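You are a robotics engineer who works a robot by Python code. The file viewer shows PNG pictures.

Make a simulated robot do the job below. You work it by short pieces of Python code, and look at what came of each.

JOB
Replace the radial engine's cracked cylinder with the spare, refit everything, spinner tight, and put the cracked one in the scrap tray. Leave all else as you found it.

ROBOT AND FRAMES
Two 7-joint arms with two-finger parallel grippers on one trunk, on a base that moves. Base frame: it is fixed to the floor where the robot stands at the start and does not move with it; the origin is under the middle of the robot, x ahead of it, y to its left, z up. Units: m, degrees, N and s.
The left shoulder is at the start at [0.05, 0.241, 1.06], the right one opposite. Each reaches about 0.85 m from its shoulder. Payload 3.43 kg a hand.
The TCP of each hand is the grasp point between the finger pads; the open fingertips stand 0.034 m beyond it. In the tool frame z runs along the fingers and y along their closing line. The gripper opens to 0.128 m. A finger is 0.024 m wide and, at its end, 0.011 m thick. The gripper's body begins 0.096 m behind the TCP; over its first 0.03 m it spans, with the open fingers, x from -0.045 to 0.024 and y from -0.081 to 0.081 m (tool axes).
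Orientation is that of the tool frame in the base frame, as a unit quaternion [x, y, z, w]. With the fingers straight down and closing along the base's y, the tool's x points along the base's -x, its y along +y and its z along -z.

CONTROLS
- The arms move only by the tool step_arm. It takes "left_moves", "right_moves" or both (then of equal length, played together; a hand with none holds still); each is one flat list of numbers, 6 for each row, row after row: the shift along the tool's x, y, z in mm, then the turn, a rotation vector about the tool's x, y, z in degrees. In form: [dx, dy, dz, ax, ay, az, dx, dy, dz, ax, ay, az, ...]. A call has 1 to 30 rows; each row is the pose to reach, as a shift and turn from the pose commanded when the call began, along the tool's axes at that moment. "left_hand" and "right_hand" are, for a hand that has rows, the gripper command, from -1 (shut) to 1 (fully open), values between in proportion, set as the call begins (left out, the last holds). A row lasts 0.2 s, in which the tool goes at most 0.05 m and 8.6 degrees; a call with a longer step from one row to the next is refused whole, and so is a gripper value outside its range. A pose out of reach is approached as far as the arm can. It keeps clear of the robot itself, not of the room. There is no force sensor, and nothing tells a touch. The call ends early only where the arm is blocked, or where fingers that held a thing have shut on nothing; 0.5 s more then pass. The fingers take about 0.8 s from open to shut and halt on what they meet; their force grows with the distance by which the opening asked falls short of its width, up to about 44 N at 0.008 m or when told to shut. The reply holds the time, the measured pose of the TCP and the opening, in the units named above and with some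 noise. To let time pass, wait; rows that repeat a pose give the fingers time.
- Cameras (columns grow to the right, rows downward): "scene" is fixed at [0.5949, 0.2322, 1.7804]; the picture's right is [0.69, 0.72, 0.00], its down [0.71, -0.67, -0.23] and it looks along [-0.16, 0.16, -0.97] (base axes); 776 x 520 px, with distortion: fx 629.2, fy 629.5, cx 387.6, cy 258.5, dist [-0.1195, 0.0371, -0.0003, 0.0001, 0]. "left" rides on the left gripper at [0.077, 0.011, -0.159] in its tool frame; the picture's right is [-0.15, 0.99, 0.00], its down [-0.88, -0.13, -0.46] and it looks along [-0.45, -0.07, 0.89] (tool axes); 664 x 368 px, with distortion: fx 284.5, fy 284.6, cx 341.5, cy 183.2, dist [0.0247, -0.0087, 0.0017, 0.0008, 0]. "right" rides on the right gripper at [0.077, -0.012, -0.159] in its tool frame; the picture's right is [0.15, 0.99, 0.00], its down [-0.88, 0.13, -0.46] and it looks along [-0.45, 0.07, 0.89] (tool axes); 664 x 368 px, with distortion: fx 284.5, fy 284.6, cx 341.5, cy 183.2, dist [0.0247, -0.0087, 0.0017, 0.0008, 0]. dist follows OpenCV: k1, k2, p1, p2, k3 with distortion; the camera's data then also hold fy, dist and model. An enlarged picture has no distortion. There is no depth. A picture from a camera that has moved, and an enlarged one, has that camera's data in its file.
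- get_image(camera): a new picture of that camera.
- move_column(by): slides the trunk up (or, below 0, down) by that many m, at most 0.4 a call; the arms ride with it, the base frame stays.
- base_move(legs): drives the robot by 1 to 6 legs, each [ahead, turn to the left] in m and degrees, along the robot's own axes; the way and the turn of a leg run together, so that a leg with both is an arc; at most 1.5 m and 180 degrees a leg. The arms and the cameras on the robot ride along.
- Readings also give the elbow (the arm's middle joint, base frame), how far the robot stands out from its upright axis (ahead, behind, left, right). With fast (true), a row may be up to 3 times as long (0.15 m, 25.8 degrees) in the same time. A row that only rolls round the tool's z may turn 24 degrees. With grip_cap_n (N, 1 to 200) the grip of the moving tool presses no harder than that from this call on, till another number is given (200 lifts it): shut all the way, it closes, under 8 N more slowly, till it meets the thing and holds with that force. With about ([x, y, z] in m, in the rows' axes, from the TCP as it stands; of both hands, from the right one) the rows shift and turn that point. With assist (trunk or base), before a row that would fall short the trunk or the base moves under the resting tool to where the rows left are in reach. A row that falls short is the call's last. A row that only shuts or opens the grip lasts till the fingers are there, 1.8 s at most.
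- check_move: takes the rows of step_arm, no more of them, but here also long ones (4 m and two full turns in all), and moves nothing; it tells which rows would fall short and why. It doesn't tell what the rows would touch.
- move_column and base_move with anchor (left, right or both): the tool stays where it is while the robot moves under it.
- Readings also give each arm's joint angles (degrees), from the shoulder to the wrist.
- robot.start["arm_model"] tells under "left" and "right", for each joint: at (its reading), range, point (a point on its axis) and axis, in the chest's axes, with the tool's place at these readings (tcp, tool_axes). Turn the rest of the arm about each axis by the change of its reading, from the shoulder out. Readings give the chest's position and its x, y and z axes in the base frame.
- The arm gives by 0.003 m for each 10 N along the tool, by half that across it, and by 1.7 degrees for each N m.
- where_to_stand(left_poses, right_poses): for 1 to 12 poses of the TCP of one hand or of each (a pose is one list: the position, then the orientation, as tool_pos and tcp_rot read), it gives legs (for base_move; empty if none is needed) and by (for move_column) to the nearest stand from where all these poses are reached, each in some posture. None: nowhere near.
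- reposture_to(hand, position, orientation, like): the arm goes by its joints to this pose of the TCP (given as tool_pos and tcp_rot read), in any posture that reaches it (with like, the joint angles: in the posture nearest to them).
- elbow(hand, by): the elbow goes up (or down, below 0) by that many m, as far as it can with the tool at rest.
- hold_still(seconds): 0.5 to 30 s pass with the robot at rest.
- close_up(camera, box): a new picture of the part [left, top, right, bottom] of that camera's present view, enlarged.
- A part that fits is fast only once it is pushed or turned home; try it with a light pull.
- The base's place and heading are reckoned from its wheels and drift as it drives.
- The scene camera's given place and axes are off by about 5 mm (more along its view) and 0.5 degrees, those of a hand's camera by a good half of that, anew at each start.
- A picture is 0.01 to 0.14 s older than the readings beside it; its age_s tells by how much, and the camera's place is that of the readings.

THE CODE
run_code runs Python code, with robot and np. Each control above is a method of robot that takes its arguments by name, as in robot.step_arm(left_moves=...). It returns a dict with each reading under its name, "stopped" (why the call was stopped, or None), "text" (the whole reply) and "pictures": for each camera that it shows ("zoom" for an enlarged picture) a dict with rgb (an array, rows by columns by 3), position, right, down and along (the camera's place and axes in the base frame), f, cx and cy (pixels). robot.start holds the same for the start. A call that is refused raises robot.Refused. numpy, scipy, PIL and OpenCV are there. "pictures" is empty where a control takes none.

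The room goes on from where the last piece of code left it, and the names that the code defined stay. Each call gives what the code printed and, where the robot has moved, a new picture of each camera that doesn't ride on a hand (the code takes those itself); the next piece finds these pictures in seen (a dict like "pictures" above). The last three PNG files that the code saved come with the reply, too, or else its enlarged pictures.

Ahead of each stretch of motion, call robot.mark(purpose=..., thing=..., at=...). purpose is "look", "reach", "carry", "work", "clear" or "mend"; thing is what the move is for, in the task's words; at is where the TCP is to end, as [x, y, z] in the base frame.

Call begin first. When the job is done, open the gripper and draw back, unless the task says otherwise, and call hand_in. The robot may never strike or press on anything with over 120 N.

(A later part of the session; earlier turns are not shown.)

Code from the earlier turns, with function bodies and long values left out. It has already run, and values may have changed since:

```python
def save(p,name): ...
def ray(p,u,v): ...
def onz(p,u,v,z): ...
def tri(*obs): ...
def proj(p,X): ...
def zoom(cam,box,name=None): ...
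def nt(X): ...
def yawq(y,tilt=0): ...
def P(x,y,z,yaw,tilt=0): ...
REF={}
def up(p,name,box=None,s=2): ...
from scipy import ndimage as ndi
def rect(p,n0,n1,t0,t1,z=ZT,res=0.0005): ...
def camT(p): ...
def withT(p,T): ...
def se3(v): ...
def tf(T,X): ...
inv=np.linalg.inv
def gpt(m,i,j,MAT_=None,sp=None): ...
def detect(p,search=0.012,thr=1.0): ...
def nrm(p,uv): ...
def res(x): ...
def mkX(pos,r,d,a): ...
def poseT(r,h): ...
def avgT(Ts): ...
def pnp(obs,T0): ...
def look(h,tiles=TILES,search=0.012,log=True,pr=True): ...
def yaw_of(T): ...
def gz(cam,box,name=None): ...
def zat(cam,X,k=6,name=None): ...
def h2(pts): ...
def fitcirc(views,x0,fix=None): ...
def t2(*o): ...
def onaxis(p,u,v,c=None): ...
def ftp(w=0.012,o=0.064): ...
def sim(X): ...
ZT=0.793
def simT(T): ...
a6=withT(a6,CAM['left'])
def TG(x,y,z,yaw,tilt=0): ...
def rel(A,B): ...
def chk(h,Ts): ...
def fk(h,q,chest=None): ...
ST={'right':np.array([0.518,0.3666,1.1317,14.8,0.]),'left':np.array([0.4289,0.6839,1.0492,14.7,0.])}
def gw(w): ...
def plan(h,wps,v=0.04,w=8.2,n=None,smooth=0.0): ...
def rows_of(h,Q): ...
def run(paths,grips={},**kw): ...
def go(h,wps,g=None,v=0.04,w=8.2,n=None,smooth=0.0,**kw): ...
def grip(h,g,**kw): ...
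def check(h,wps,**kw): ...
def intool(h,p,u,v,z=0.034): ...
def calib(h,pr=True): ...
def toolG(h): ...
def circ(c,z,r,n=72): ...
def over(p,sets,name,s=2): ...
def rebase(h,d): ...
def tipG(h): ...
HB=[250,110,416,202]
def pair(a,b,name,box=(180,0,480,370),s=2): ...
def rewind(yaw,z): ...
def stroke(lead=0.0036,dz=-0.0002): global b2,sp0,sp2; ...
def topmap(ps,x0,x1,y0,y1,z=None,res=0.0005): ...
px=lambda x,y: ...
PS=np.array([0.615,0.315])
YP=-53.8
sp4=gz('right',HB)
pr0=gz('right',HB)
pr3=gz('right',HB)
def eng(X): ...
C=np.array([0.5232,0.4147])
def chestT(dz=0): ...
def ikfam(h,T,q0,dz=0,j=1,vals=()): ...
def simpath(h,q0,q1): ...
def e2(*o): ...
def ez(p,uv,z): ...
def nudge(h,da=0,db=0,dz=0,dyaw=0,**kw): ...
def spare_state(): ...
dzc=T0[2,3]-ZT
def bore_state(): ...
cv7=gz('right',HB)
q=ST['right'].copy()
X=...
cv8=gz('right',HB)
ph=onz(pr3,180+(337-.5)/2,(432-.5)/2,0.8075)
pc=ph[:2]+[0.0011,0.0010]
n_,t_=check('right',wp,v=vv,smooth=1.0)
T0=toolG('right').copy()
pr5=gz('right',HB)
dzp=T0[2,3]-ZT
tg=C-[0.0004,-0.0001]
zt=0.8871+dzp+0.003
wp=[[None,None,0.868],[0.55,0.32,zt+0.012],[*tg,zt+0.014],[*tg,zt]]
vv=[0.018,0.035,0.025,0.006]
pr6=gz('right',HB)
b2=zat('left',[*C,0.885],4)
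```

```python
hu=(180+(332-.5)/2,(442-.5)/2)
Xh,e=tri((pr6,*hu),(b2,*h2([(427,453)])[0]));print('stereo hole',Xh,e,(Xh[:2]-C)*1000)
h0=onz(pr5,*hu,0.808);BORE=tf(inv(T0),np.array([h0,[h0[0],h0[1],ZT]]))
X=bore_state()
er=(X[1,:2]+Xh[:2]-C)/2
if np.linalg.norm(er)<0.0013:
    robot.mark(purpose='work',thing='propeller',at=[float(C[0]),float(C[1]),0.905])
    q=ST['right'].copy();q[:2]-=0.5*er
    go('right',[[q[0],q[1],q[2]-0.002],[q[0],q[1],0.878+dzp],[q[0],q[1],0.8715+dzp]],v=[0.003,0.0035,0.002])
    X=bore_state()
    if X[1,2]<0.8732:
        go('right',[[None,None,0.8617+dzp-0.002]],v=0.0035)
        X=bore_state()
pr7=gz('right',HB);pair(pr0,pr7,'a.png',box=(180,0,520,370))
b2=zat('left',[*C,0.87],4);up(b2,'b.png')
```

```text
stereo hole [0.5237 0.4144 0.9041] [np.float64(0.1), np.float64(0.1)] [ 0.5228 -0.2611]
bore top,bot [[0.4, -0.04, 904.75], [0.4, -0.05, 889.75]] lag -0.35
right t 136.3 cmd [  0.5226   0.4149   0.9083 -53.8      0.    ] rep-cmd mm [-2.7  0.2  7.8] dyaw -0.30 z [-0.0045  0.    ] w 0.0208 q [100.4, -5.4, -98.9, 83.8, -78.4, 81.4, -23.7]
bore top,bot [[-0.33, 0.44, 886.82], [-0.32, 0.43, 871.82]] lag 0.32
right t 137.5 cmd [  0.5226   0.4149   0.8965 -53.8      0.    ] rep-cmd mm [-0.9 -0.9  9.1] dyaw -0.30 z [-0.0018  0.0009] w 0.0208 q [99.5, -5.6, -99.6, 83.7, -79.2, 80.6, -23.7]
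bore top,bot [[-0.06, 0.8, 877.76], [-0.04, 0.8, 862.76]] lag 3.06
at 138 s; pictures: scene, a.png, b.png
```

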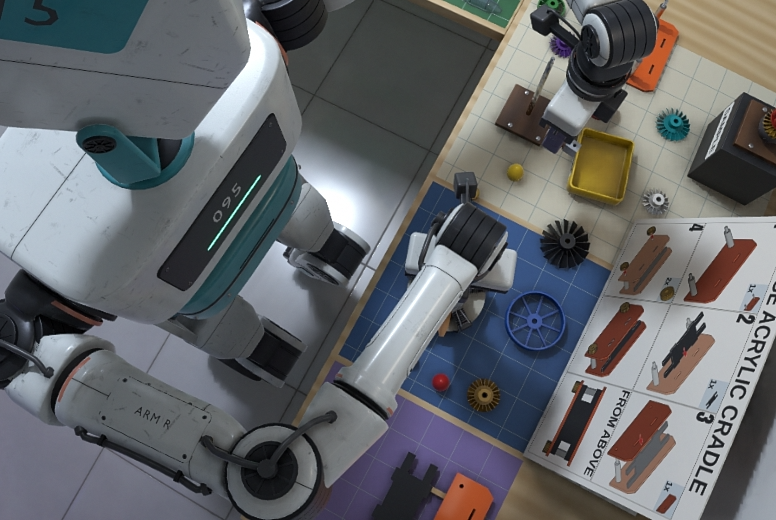

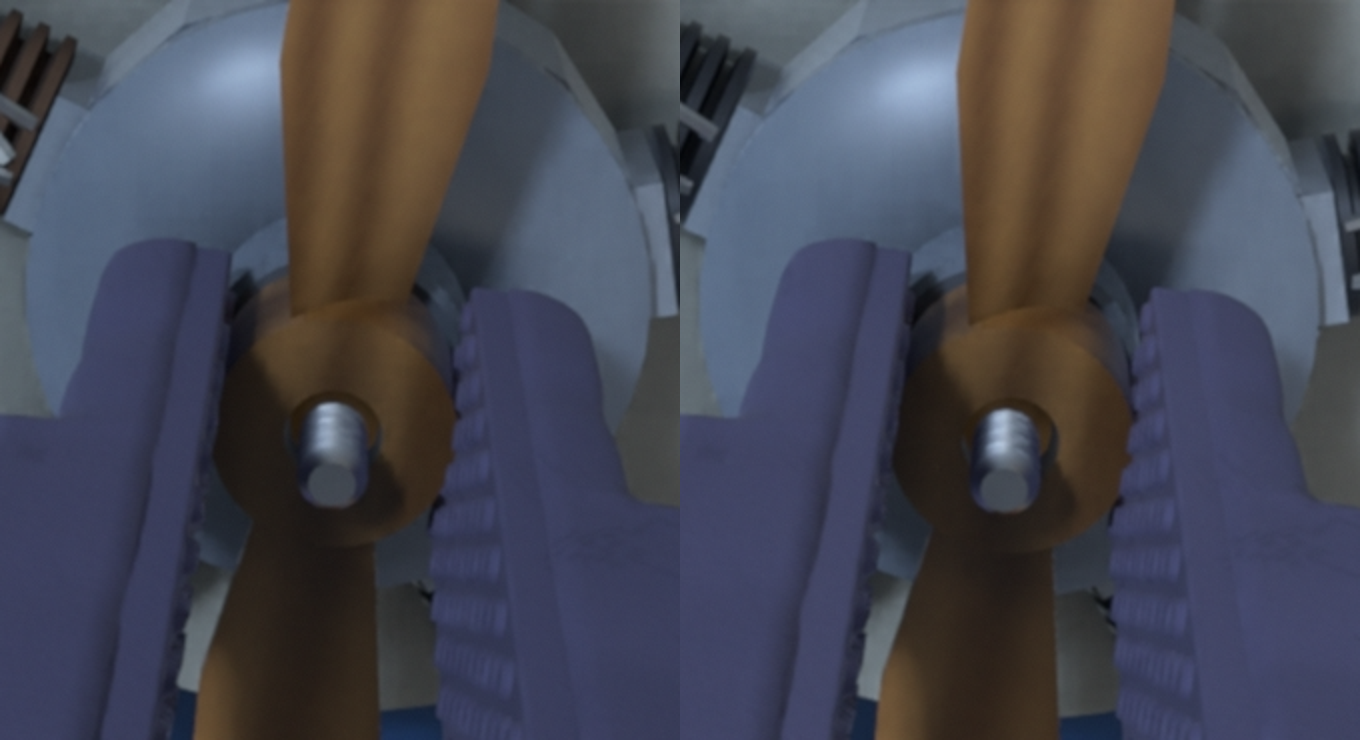

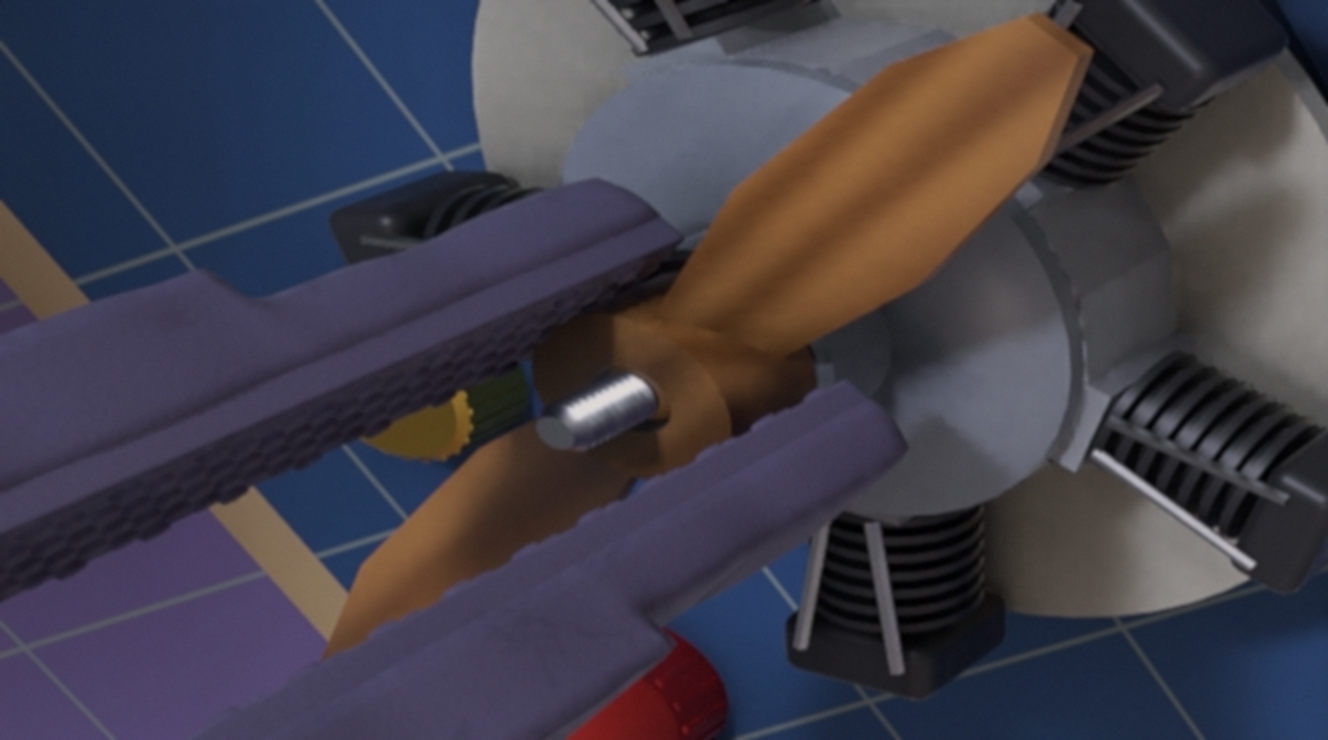

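```python
def redfit(p,z,c0,r=0.0128,half=65):
    im=p['rgb'].astype(np.float32);g=(im[...,0]-np.maximum(im[...,1],im[...,2])*1.0)/(im.sum(2)+10)
    a0=np.arctan2(*(p['position'][:2]-c0)[::-1]);pts=[]
    for a in a0+np.radians(np.linspace(-half,half,41)):
        rs=np.linspace(r-0.003,r+0.003,121);X=np.stack([c0[0]+rs*np.cos(a),c0[1]+rs*np.sin(a),np.full(121,z)],1);uv=proj(p,X)
        v=ndi.map_coordinates(g,[uv[:,1],uv[:,0]],order=1);pts.append(uv[np.argmin(ndi.gaussian_filter1d(v,4,order=1))])
    return fitcirc([(p,pts)],[*c0,z,r],{2:z,3:r}),fitcirc([(p,pts)],[*c0,z,r],{2:z})
f1=redfit(sp4,ZT,PS,half=50);print(f1)
ps=f1[0][0][:2]
robot.mark(purpose='clear',thing='propeller',at=[float(C[0]),float(C[1]),0.945])
go('right',[[None,None,0.8992]],g=gw(0.044),n=3)
robot.mark(purpose='reach',thing='spinner',at=[float(ps[0]),float(ps[1]),0.836])
pc=ps+[0.0002,0.0002]
wp=[[None,None,0.94],[0.605,0.325,0.93,-8],[*pc,0.875,0],[*pc,0.8294,0]];vv=[0.018,0.03,0.028,0.013]
n_,t_=check('right',wp,v=vv,smooth=1.0);print(n_,t_)
if 'short' not in t_ and np.linalg.norm(ps-PS)<0.003:
    go('right',wp,v=vv,smooth=1.0)
    look('right',search=0.005);print(tipG('right'))
    sp5=gz('right',HB);up(sp5,'a.png');print(redfit(sp5,ZT,PS,half=50))
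    look('left',search=0.005,log=False)
    b2=zat('left',[*C,0.87],4);up(b2,'b.png')
    b3=zat('scene',[*C,0.87],6);pair(REF['nospin_s'],b3,'c.png',box=(280,150,500,370),s=3)
```

```text
((array([0.6144, 0.3148, 0.793 , 0.0128]), 0.6), (array([0.6146, 0.3148, 0.793 , 0.013 ]), 0.61))
right t 138.8 cmd [  0.5226   0.4149   0.8992 -53.8      0.    ] rep-cmd mm [-1.3 -1.3  6.6] dyaw -0.30 z [-0.0036  0.0018] w 0.0437 q [99.5, -5.5, -99.6, 84.0, -79.2, 80.6, -23.5]
15 every row is in reach
right t 142.3 cmd [0.6146 0.315  0.8294 0.     0.    ] rep-cmd mm [-3.  -1.5  7.5] dyaw -0.46 z [-0.002  0.   ] w 0.0437 q [90.8, 13.6, -102.9, 89.6, -89.0, 77.3, -89.2]
right pts 35 / 35 err 0.14 tool in G [0.6137 0.3142 0.83  ] yaw -0.48 z-axis [-0.0039  0.0019 -1.    ] rep [0.611  0.3144 0.8367]
[0.6136 0.3142 0.796 ]
((array([0.6146, 0.3148, 0.793 , 0.0128]), 0.7), (array([0.6144, 0.3148, 0.793 , 0.0127]), 0.69))
left pts 70 / 70 err 0.22 tool in G [0.4826 0.6646 0.9704] yaw 10.11 z-axis [ 0.0005 -0.0022 -1.    ] rep [0.4799 0.6626 0.9778]
at 142 s; pictures: scene, a.png, b.png, c.png
```

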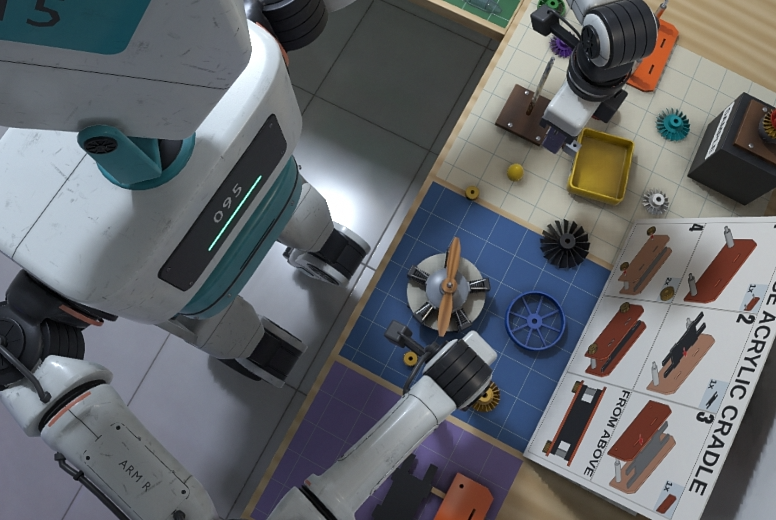

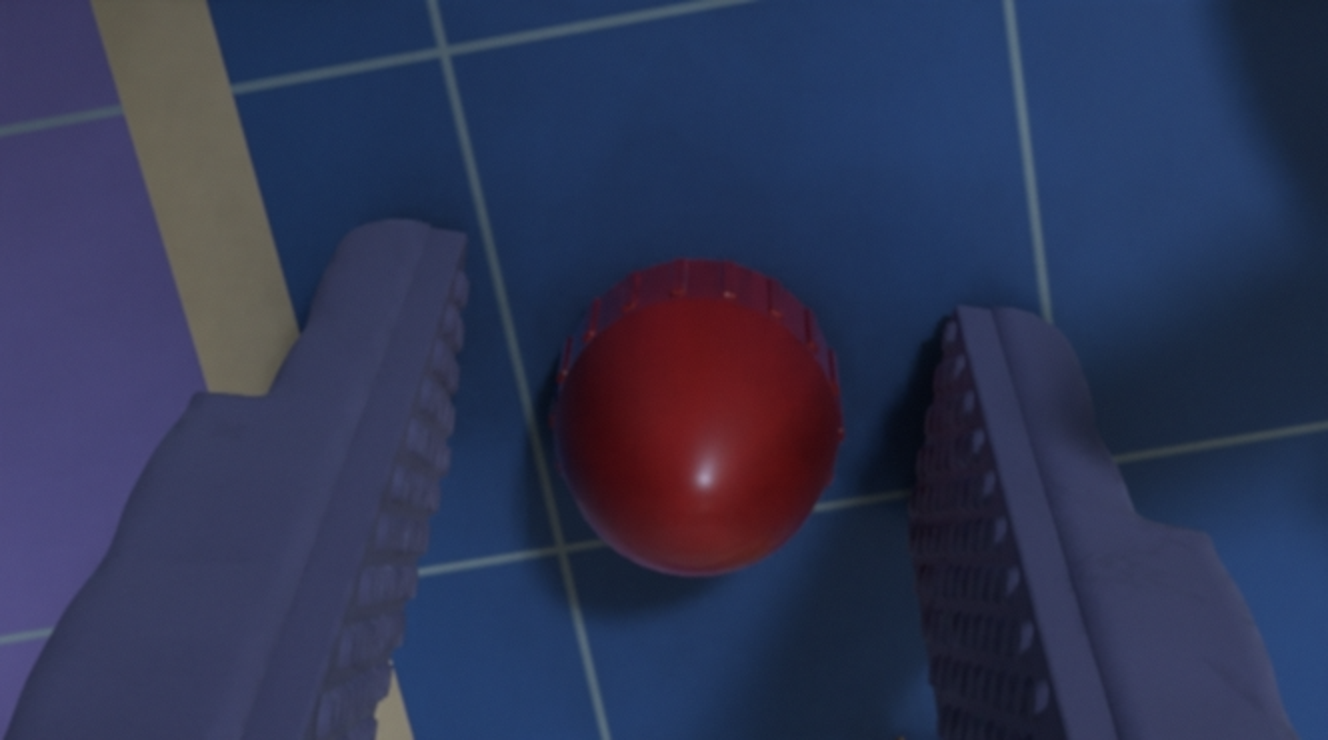

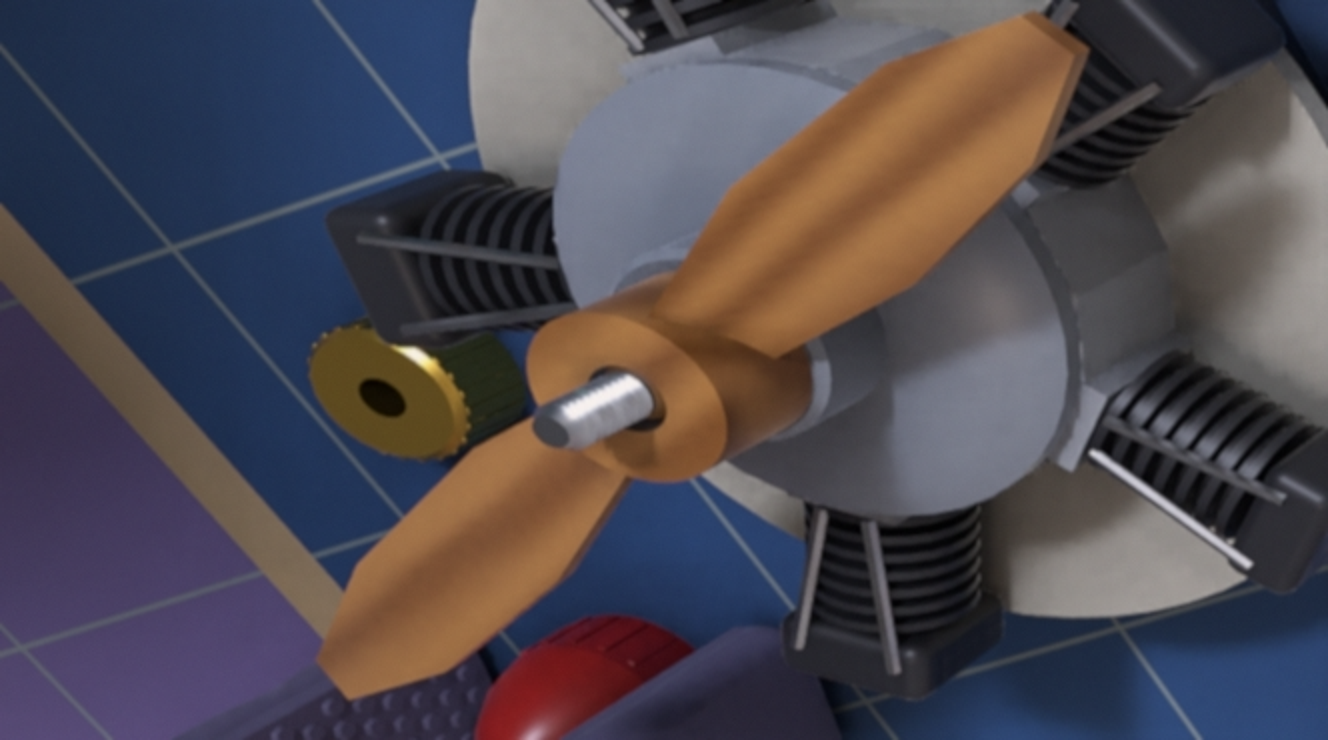

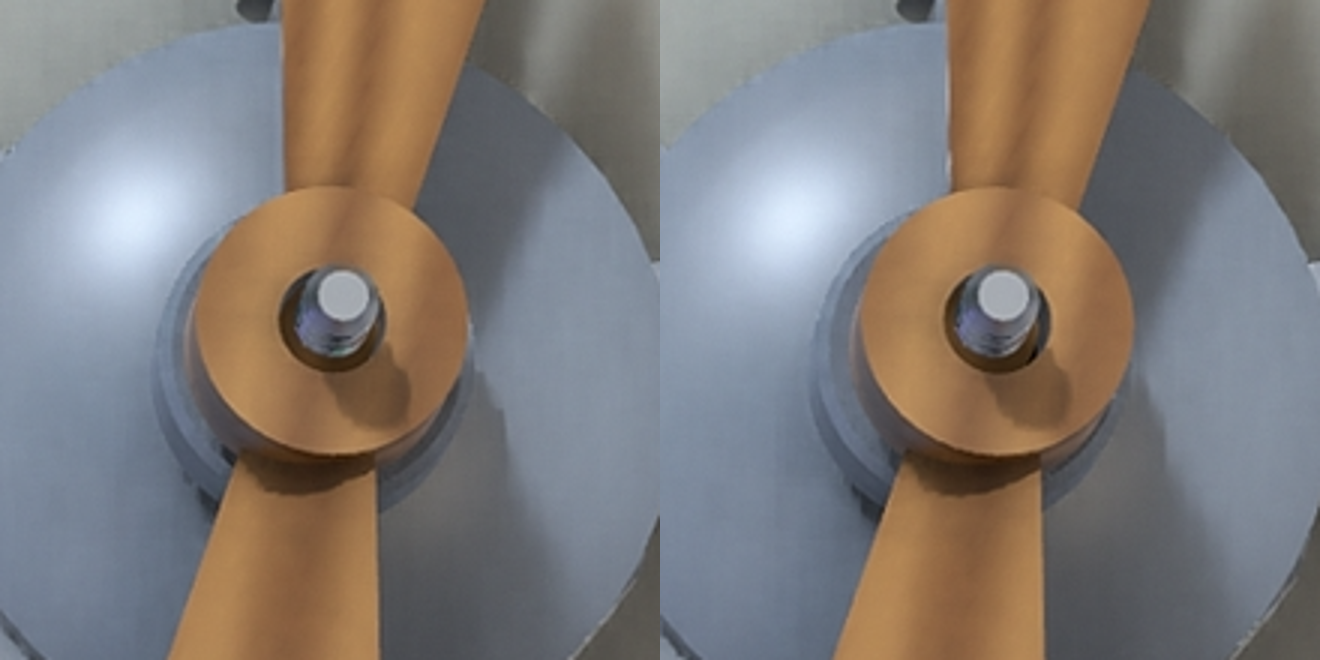

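```python
hub=tri((b2,*h2([(627,398)])[0]),(b3,280+337/3,150+319/3));print('hub top',hub,'was 0.8764')
print('shaft',tri((b2,*h2([(550,431)])[0]),(b3,280+343/3,150+293/3)))
if abs(hub[0][2]-0.8764)<0.0006:
    q=ST['right'].copy();q[:3]+=[0.0005,0.0003,-0.0002]
    go('right',[q],g=-1,n=3)
    look('right',search=0.005,log=False);T0=toolG('right').copy();sp6=gz('right',HB)
    f=redfit(sp6,ZT,PS,half=50)[0][0];BORE=tf(inv(T0),np.array([[f[0],f[1],ZT+0.01],[f[0],f[1],ZT]]));print(BORE*1000)
    dzs=T0[2,3]-ZT
    robot.mark(purpose='carry',thing='spinner',at=[float(C[0]),float(C[1]),0.925])
    tg=C-TG(0,0,0,75)[:2,:2]@BORE[1,:2];zt=0.8871+dzs+0.003
    wp=[[None,None,0.925,5],[0.60,0.33,zt+0.012,18],[*tg,zt+0.013,75],[*tg,zt,75]];vv=[0.025,0.03,0.025,0.006]
    go('right',wp,v=vv,smooth=1.0)
    X=bore_state()
    sp7=gz('right',HB);pair(sp6,sp7,'a.png')
    b2=zat('left',[*C,0.885],4);up(b2,'b.png')
```

```text
hub top (array([0.5235, 0.4149, 0.8765]), [np.float64(0.1), np.float64(0.1)]) was 0.8764
shaft (array([0.5231, 0.4146, 0.887 ]), [np.float64(0.1), np.float64(0.1)])
right t 143.8 cmd [0.6151 0.3153 0.8292 0.     0.    ] rep-cmd mm [-1.4 -1.6  5.7] dyaw -0.46 z [-0.002  0.   ] w 0.0252 q [90.7, 13.6, -102.9, 89.4, -89.0, 77.3, -89.4]
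right pts 33 / 33 err 0.15 tool in G [0.615  0.3144 0.8298] yaw -0.51 z-axis [-0.0036  0.0021 -1.    ] rep [0.6126 0.3151 0.8372]
[[-0.4688  0.121  26.7768]
 [-0.5055  0.0999 36.7768]]
right t 147.5 cmd [ 0.5232  0.4142  0.9269 75.      0.    ] rep-cmd mm [-1.2  0.   7.1] dyaw -0.28 z [0.0008 0.0056] w 0.0252 q [97.2, -4.6, -92.2, 84.1, -82.8, 87.8, -151.6]
bore top,bot [[0.69, 0.46, 900.14], [0.72, 0.53, 890.14]] lag 0.03
at 147 s; pictures: scene, a.png, b.png
```

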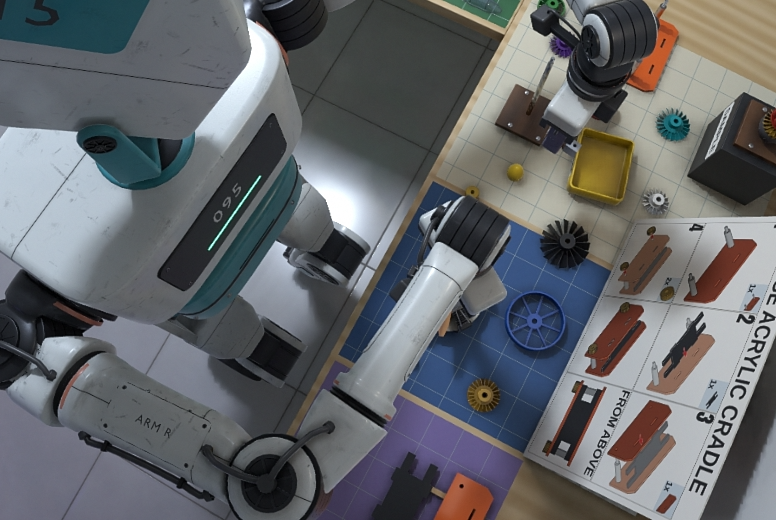

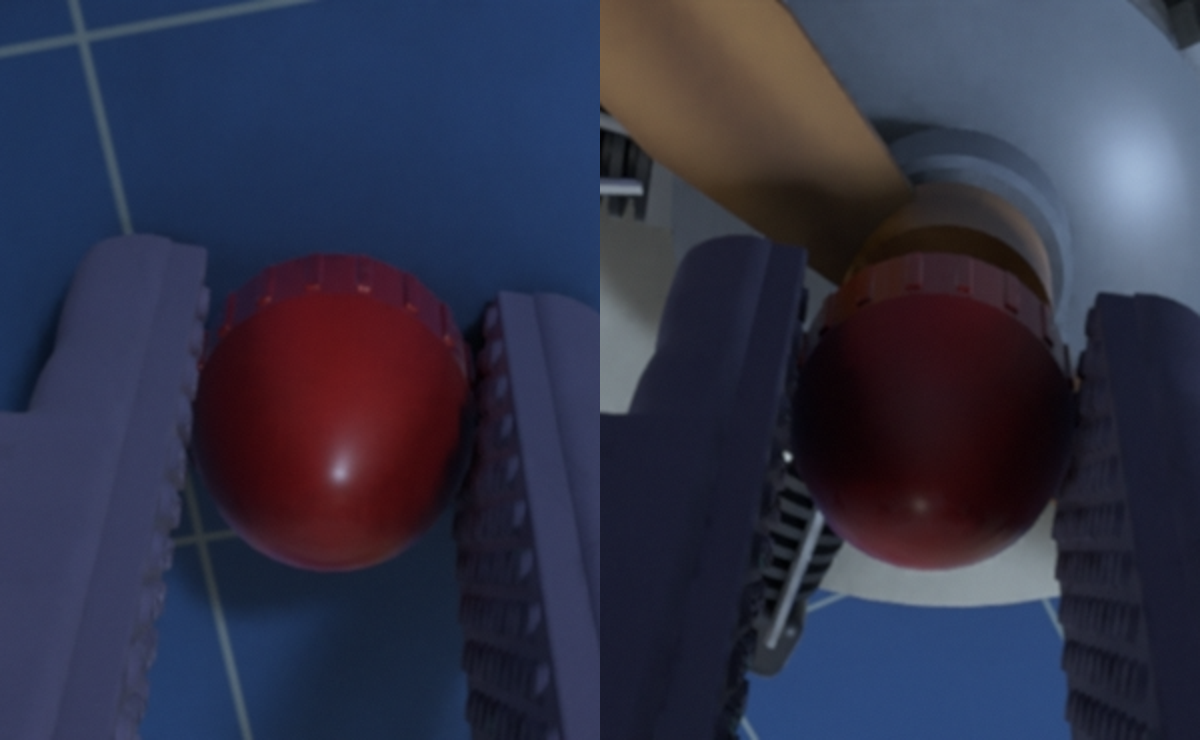

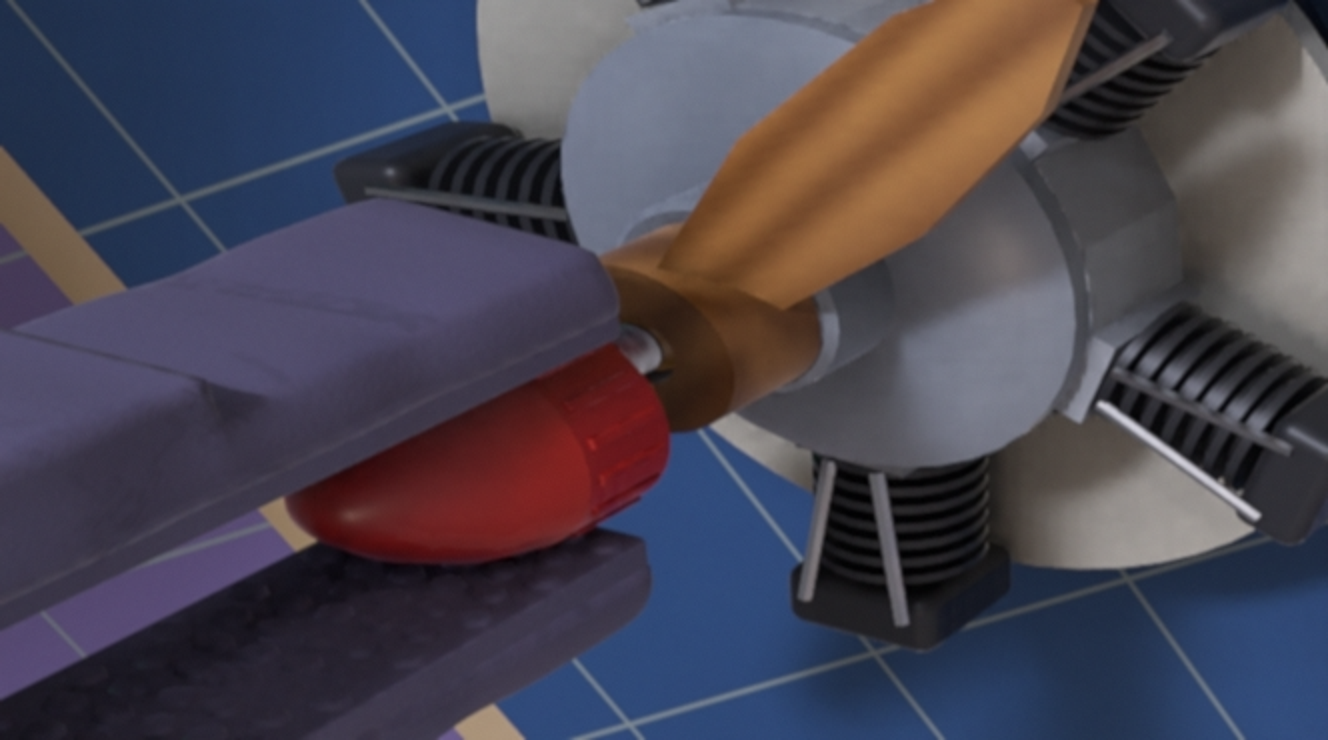

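```python
robot.mark(purpose='work',thing='spinner',at=[float(C[0]),float(C[1]),0.921])
q=ST['right'].copy();q[:2]-=0.5*X[1,:2]
go('right',[[q[0],q[1],q[2]-0.002],[q[0],q[1],0.8830+dzs]],v=0.002)
X=bore_state()
if X[1,2]<0.8842:
    go('right',[[None,None,0.8790+dzs]],v=0.002)
    X=bore_state()
sp8=gz('right',HB);pair(sp7,sp8,'a.png')
b2=zat('left',[*C,0.88],5);up(b2,'b.png')
```

```text
right t 148.7 cmd [ 0.5228  0.4139  0.9198 75.      0.    ] rep-cmd mm [-2.7 -0.2  5.2] dyaw -0.37 z [0.002 0.004] w 0.0252 q [96.6, -4.5, -92.8, 84.5, -83.4, 87.2, -151.3]
bore top,bot [[-0.3, -0.42, 893.2], [-0.28, -0.35, 883.2]] lag 0.20
right t 149.6 cmd [ 0.5228  0.4139  0.9158 75.      0.    ] rep-cmd mm [-1.9 -0.8  8.8] dyaw -0.28 z [0.0008 0.0056] w 0.0252 q [96.3, -4.5, -92.9, 84.5, -83.5, 87.0, -151.3]
bore top,bot [[-0.57, -0.17, 891.47], [-0.57, -0.09, 881.47]] lag 2.47
at 150 s; pictures: scene, a.png, b.png
```

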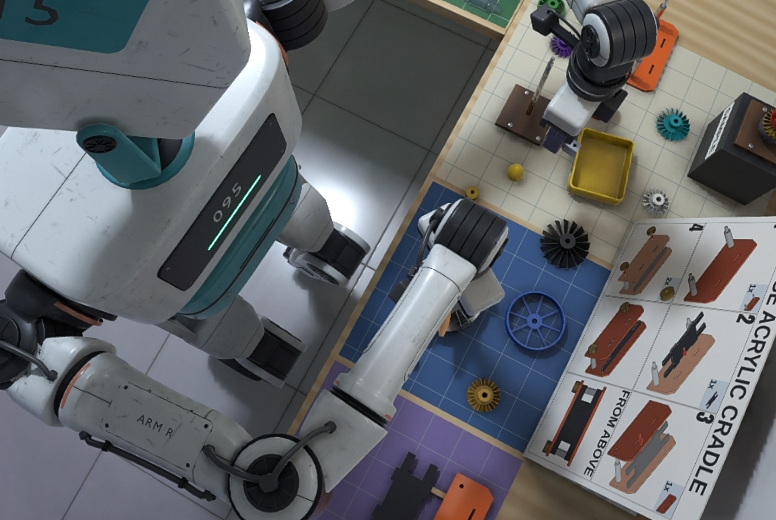

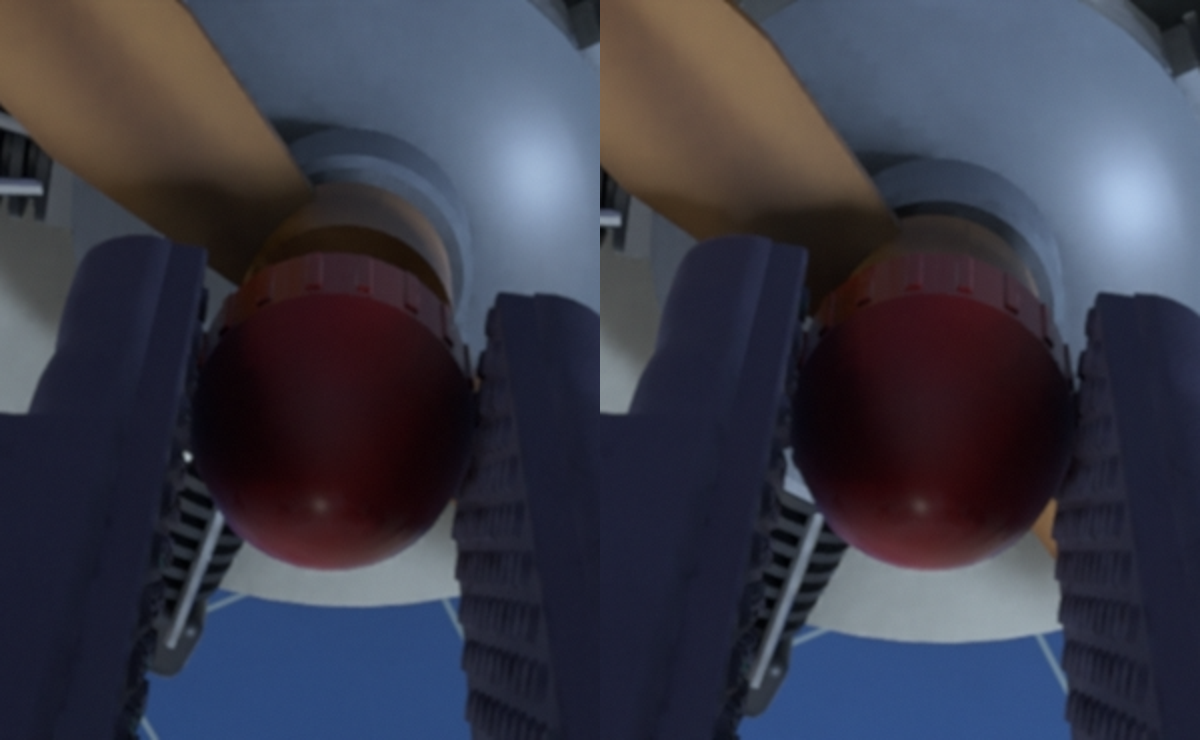

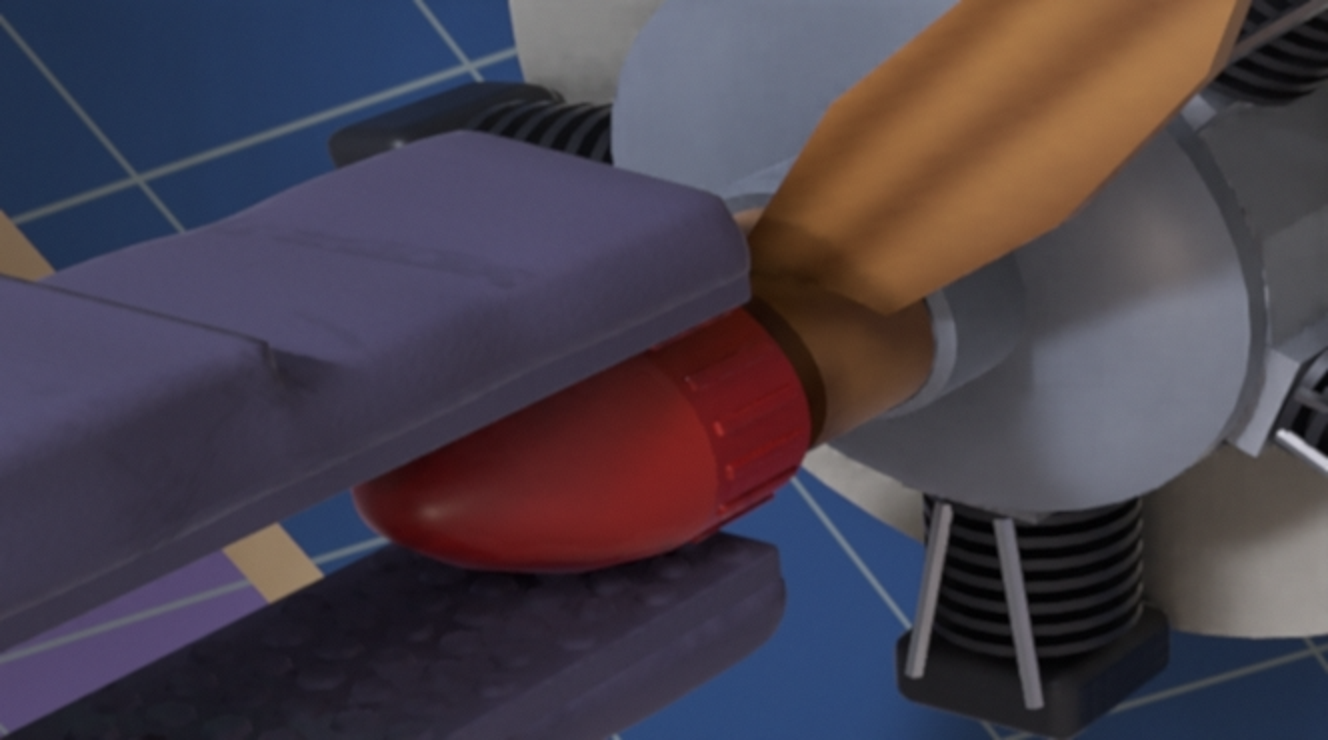

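```python
CS=np.array([0.5231,0.4146])
go('right',[[CS[0]-0.0002,CS[1],0.9157,-10],[*CS,0.9153,-245]],w=14)
X=bore_state()
sp9=gz('right',HB);pair(sp8,sp9,'a.png')
b2=zat('left',[*C,0.88],5);up(b2,'b.png');SCR=[b2]
```

```text
right t 155.0 cmd [   0.5231    0.4146    0.9153 -245.        0.    ] rep-cmd mm [-2.4 -1.1  8.6] dyaw -0.25 z [0.0038 0.0023] w 0.0252 q [115.9, -9.2, -113.7, 84.2, -59.4, 67.5, 161.5]
bore top,bot [[-0.47, -0.38, 890.51], [-0.48, -0.32, 880.51]] lag 1.98
at 155 s; pictures: scene, a.png, b.png
```

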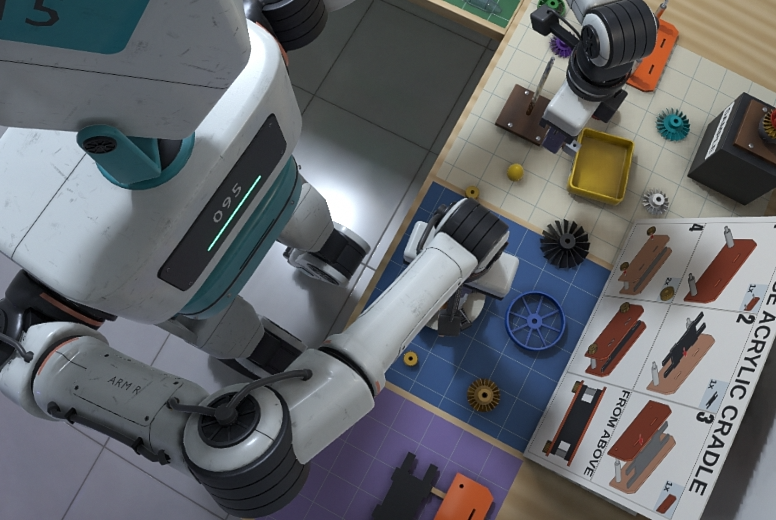

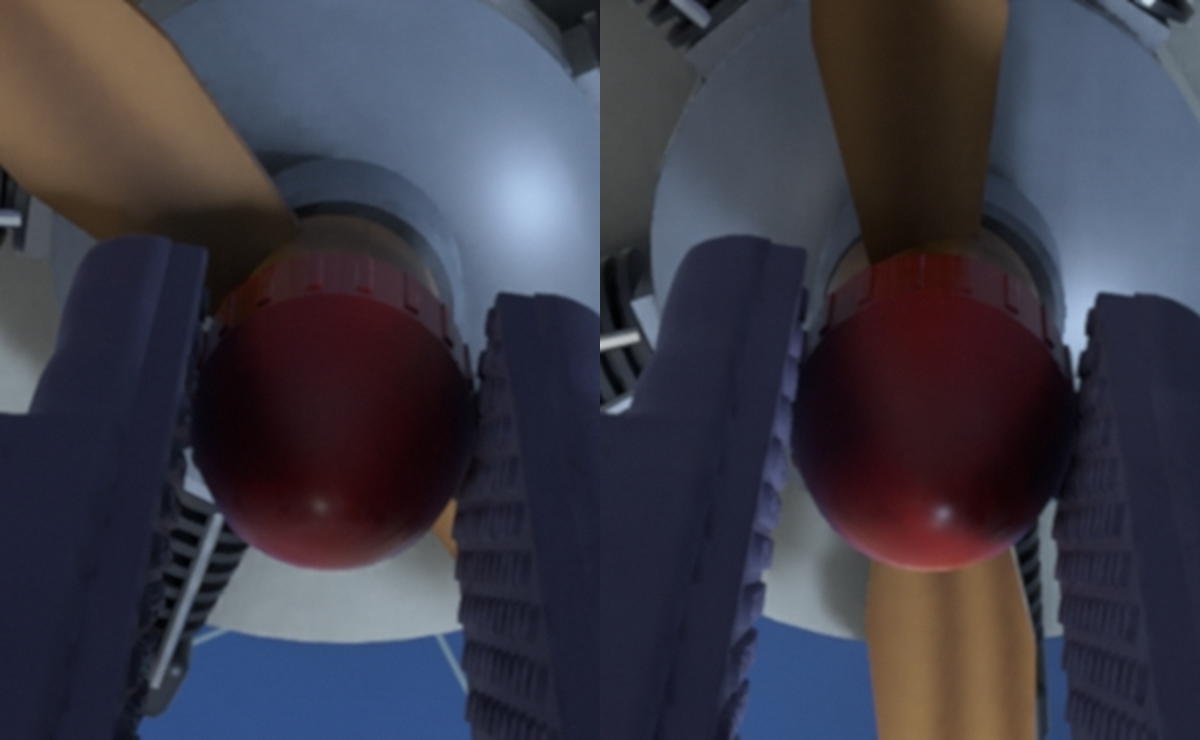

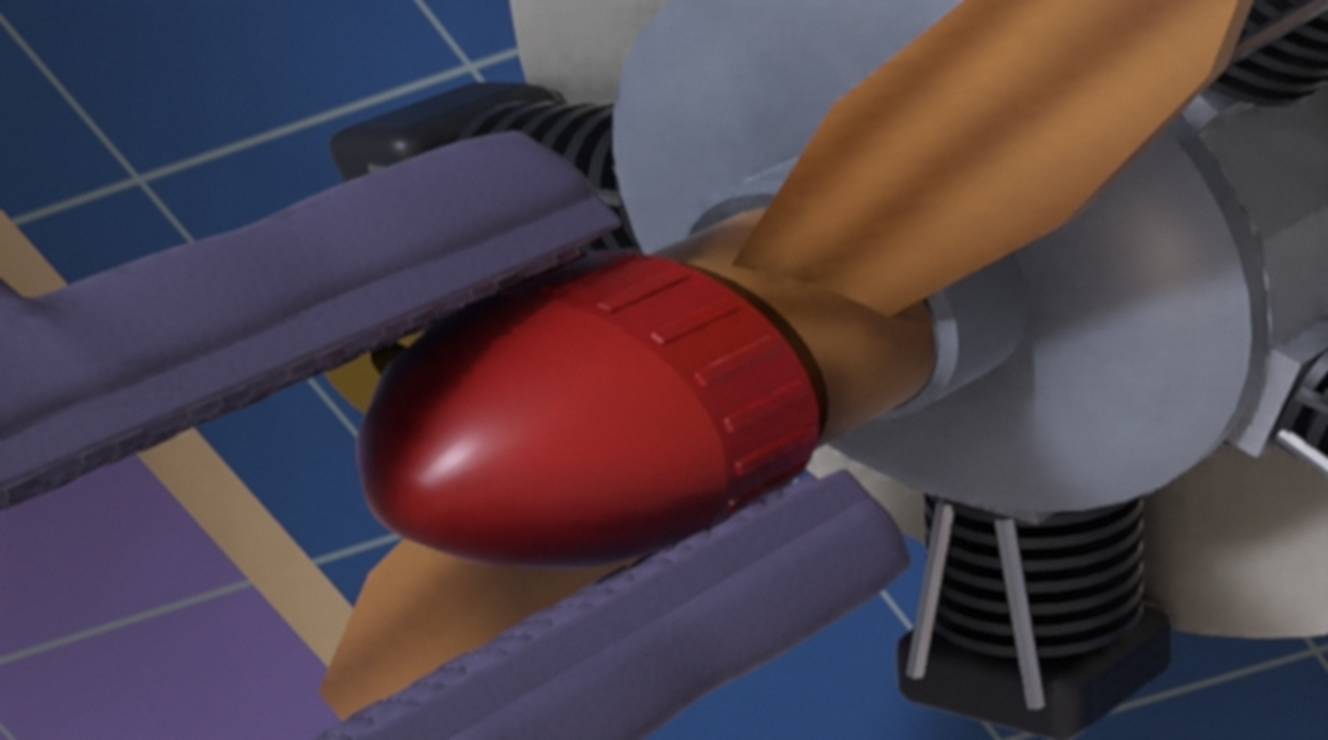

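```python
def spin_h(p):
    # height of the spinner's lower rim, from the left camera
    im=p['rgb'].astype(np.float32);g=(im[...,0]-1.6*im[...,1])/(im.sum(2)+10)
    a0=np.arctan2(*(p['position'][:2]-CS)[::-1]);zs=np.arange(0.873,0.886,0.00005);out=[]
    for a in a0+np.radians(np.linspace(-35,15,21)):
        X=np.stack([np.full(len(zs),CS[0]+0.0128*np.cos(a)),np.full(len(zs),CS[1]+0.0128*np.sin(a)),zs],1);uv=proj(p,X)
        v=ndi.map_coordinates(g,[uv[:,1],uv[:,0]],order=1);out.append(zs[np.argmax(ndi.gaussian_filter1d(v,4,order=1))])
    return np.median(out)
def spin_now():
    global b2
    look('left',search=0.005,log=False,pr=False);b2=zat('left',[*C,0.88],5);return spin_h(b2)
print('at start',spin_h(a6),'now',spin_now())
def screw(z0,end=-245):
    global spA,spB
    go('right',[[*CS,z0,None]],g=gw(0.036),n=3)
    go('right',[[*CS,z0,75]],w=22)
    grip('right',-1);spA=gz('right',HB)
    go('right',[[*CS,z0-0.0012*(75-end)/320,end]],w=16)
    look('right',search=0.005,log=False);spB=gz('right',HB)
    print('tips',tipG('right'),'spinner',spin_now())
screw(0.9163);screw(0.9154)
pair(spA,spB,'a.png');up(b2,'b.png')
```

```text
at start 0.8766499999999996 now 0.8794499999999993
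right t 156.5 cmd [   0.5231    0.4146    0.9163 -245.        0.    ] rep-cmd mm [-2.1 -0.6  7.4] dyaw -0.19 z [0.0011 0.0017] w 0.0362 q [115.9, -9.3, -113.7, 84.1, -59.4, 67.5, 161.5]
right t 160.0 cmd [ 0.5231  0.4146  0.9163 75.      0.    ] rep-cmd mm [-2.5 -0.6  7.1] dyaw 0.14 z [-0.0012  0.0016] w 0.0362 q [95.8, -4.7, -92.4, 84.0, -83.9, 87.6, -152.1]
right t 160.5 cmd [ 0.5231  0.4146  0.9163 75.      0.    ] rep-cmd mm [-2.   0.1  6.9] dyaw -0.21 z [-0.0012  0.0016] w 0.0252 q [95.8, -4.7, -92.4, 84.0, -83.9, 87.6, -151.6]
right t 165.1 cmd [   0.5231    0.4146    0.9151 -245.        0.    ] rep-cmd mm [-1.8 -1.   8. ] dyaw -0.60 z [-0.0022 -0.0034] w 0.0252 q [114.6, -9.3, -112.9, 83.7, -60.6, 68.6, 162.4]
right pts 24 / 24 err 0.22 tool in G [0.5229 0.4146 0.9158] yaw 114.47 z-axis [-0.0036 -0.0044 -1.    ] rep [0.5203 0.4134 0.9232]
tips [0.5228 0.4144 0.8818] spinner 0.8784999999999994
right t 166.0 cmd [   0.5231    0.4146    0.9154 -245.        0.    ] rep-cmd mm [-1.3 -0.8  5.3] dyaw -0.19 z [ 0. -0.] w 0.0364 q [114.6, -9.2, -112.9, 83.8, -60.8, 68.5, 162.1]
right t 169.6 cmd [ 0.5231  0.4146  0.9154 75.      0.    ] rep-cmd mm [-0.9  0.6  8.2] dyaw -0.27 z [-0.0056  0.0008] w 0.0364 q [95.7, -4.8, -92.3, 83.6, -83.8, 87.7, -152.1]
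right t 170.3 cmd [ 0.5231  0.4146  0.9154 75.      0.    ] rep-cmd mm [-1.5  0.3  7.8] dyaw -0.11 z [-0.0004 -0.0028] w 0.0252 q [95.7, -5.1, -92.6, 83.4, -83.9, 87.8, -152.0]
right t 174.9 cmd [   0.5231    0.4146    0.9142 -245.        0.    ] rep-cmd mm [-2.8  0.4  7.4] dyaw -0.09 z [0.0005 0.0044] w 0.0252 q [114.5, -8.9, -112.5, 84.2, -61.3, 68.3, 162.5]
right pts 24 / 24 err 0.22 tool in G [0.5225 0.4151 0.9151] yaw 114.71 z-axis [-0.0006  0.0039 -1.    ] rep [0.5202 0.4137 0.9224]
tips [0.5225 0.4152 0.8811] spinner 0.8781499999999994
at 175 s; pictures: scene, a.png, b.png
```

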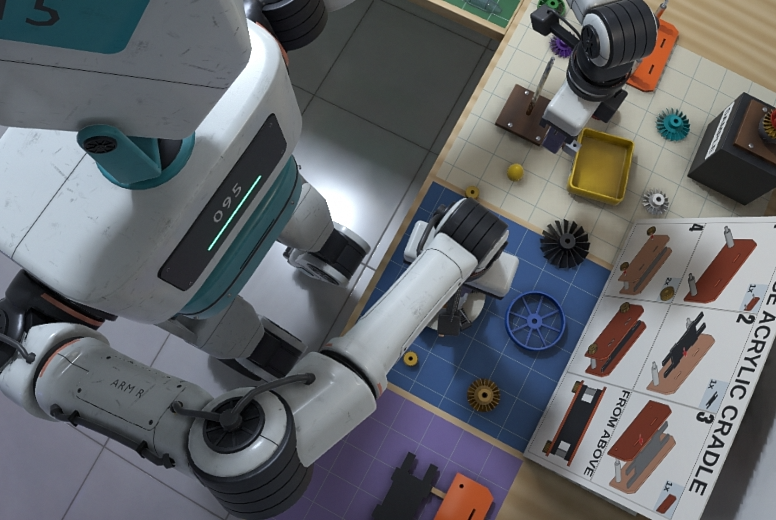

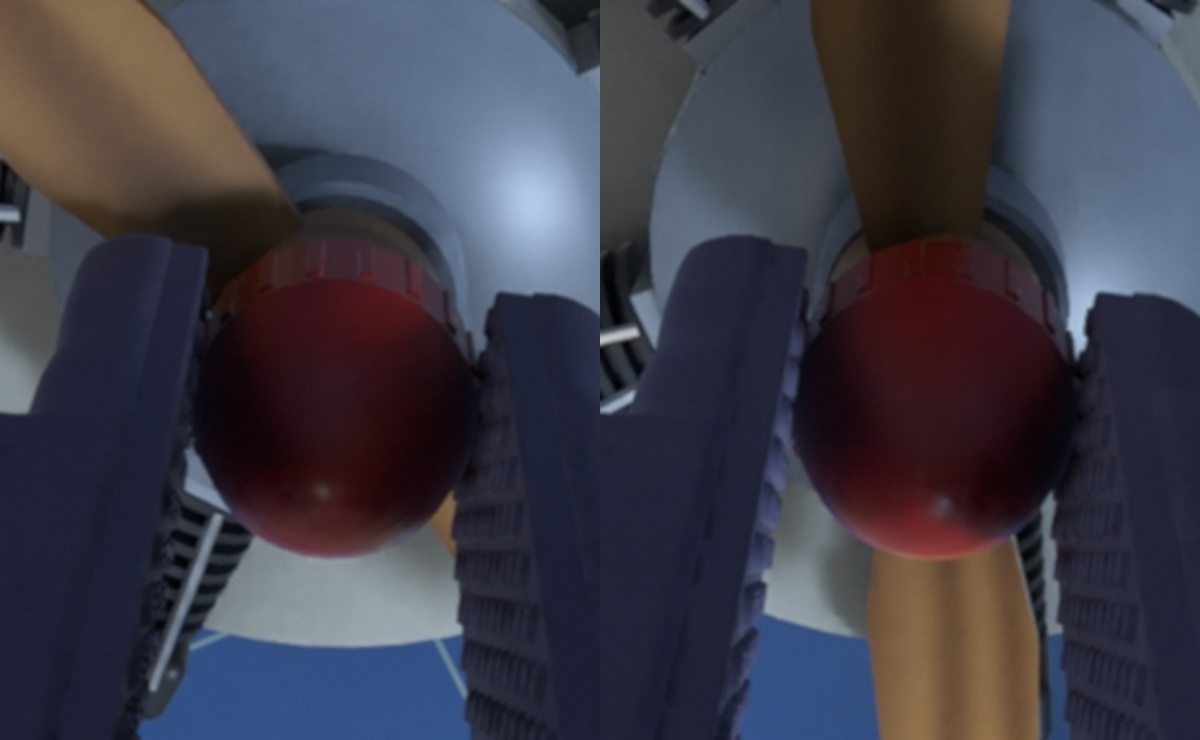

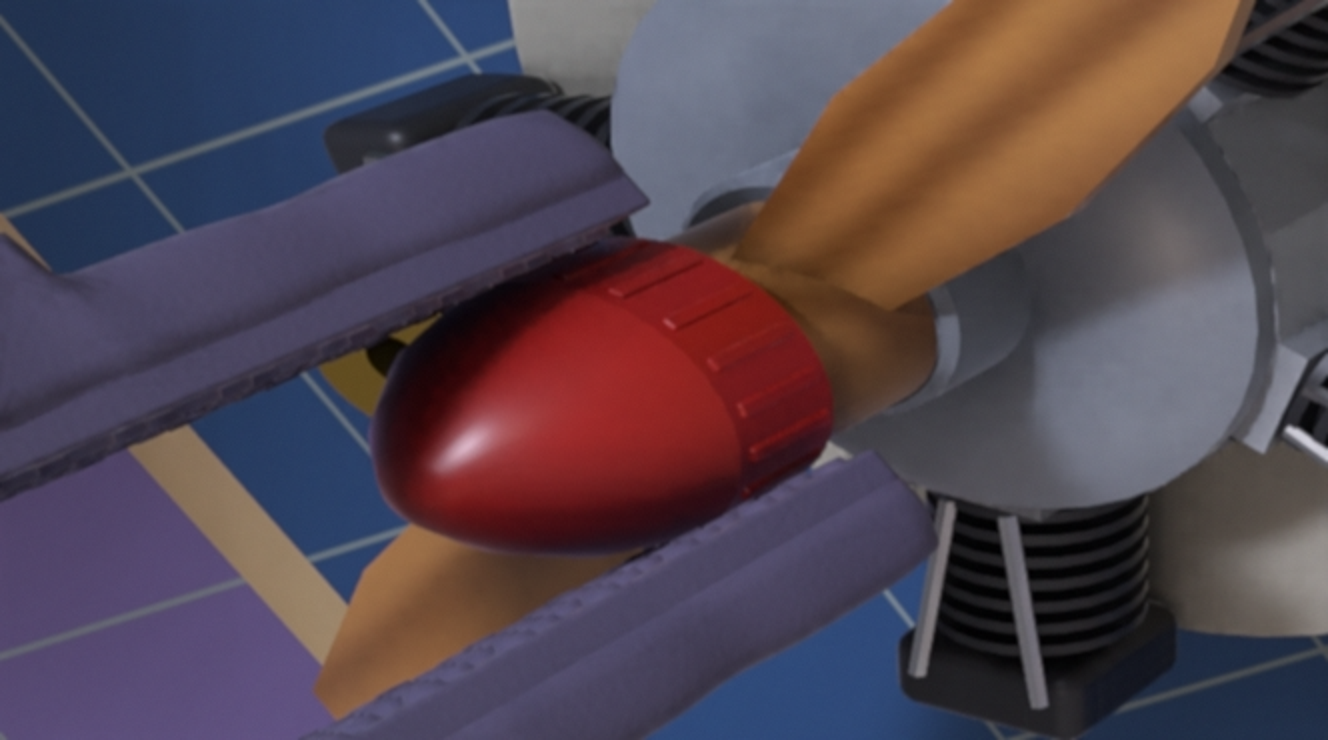

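```python
screw(0.9140)
pair(spA,spB,'a.png');up(b2,'b.png')
```

```text
right t 176.0 cmd [   0.5231    0.4146    0.914  -245.        0.    ] rep-cmd mm [-1.2 -1.4  8.2] dyaw -0.09 z [-0.0028 -0.0006] w 0.036 q [114.3, -9.0, -112.5, 83.6, -60.9, 68.9, 162.0]
right t 179.7 cmd [ 0.5231  0.4146  0.914  75.      0.    ] rep-cmd mm [-2.6 -0.1  5.9] dyaw 0.14 z [-0.0012  0.0016] w 0.036 q [95.2, -4.8, -92.5, 83.9, -84.5, 87.6, -152.1]
right t 180.4 cmd [ 0.5231  0.4146  0.914  75.      0.    ] rep-cmd mm [-1.3  0.   6.3] dyaw -0.37 z [-0.0024  0.0032] w 0.0248 q [95.3, -4.8, -92.5, 83.9, -84.4, 87.6, -151.7]
right t 185.0 cmd [   0.5231    0.4146    0.9128 -245.        0.    ] rep-cmd mm [-2.4  0.6  7.3] dyaw -0.51 z [-0.0061  0.0016] w 0.0248 q [113.5, -8.7, -111.9, 84.0, -62.2, 69.1, 162.8]
right pts 24 / 24 err 0.22 tool in G [0.5228 0.4148 0.913 ] yaw 114.59 z-axis [-0.006   0.0003 -1.    ] rep [0.5207 0.4137 0.921 ]
tips [0.5226 0.4149 0.879 ] spinner 0.8772499999999995
at 185 s; pictures: scene, a.png, b.png
```

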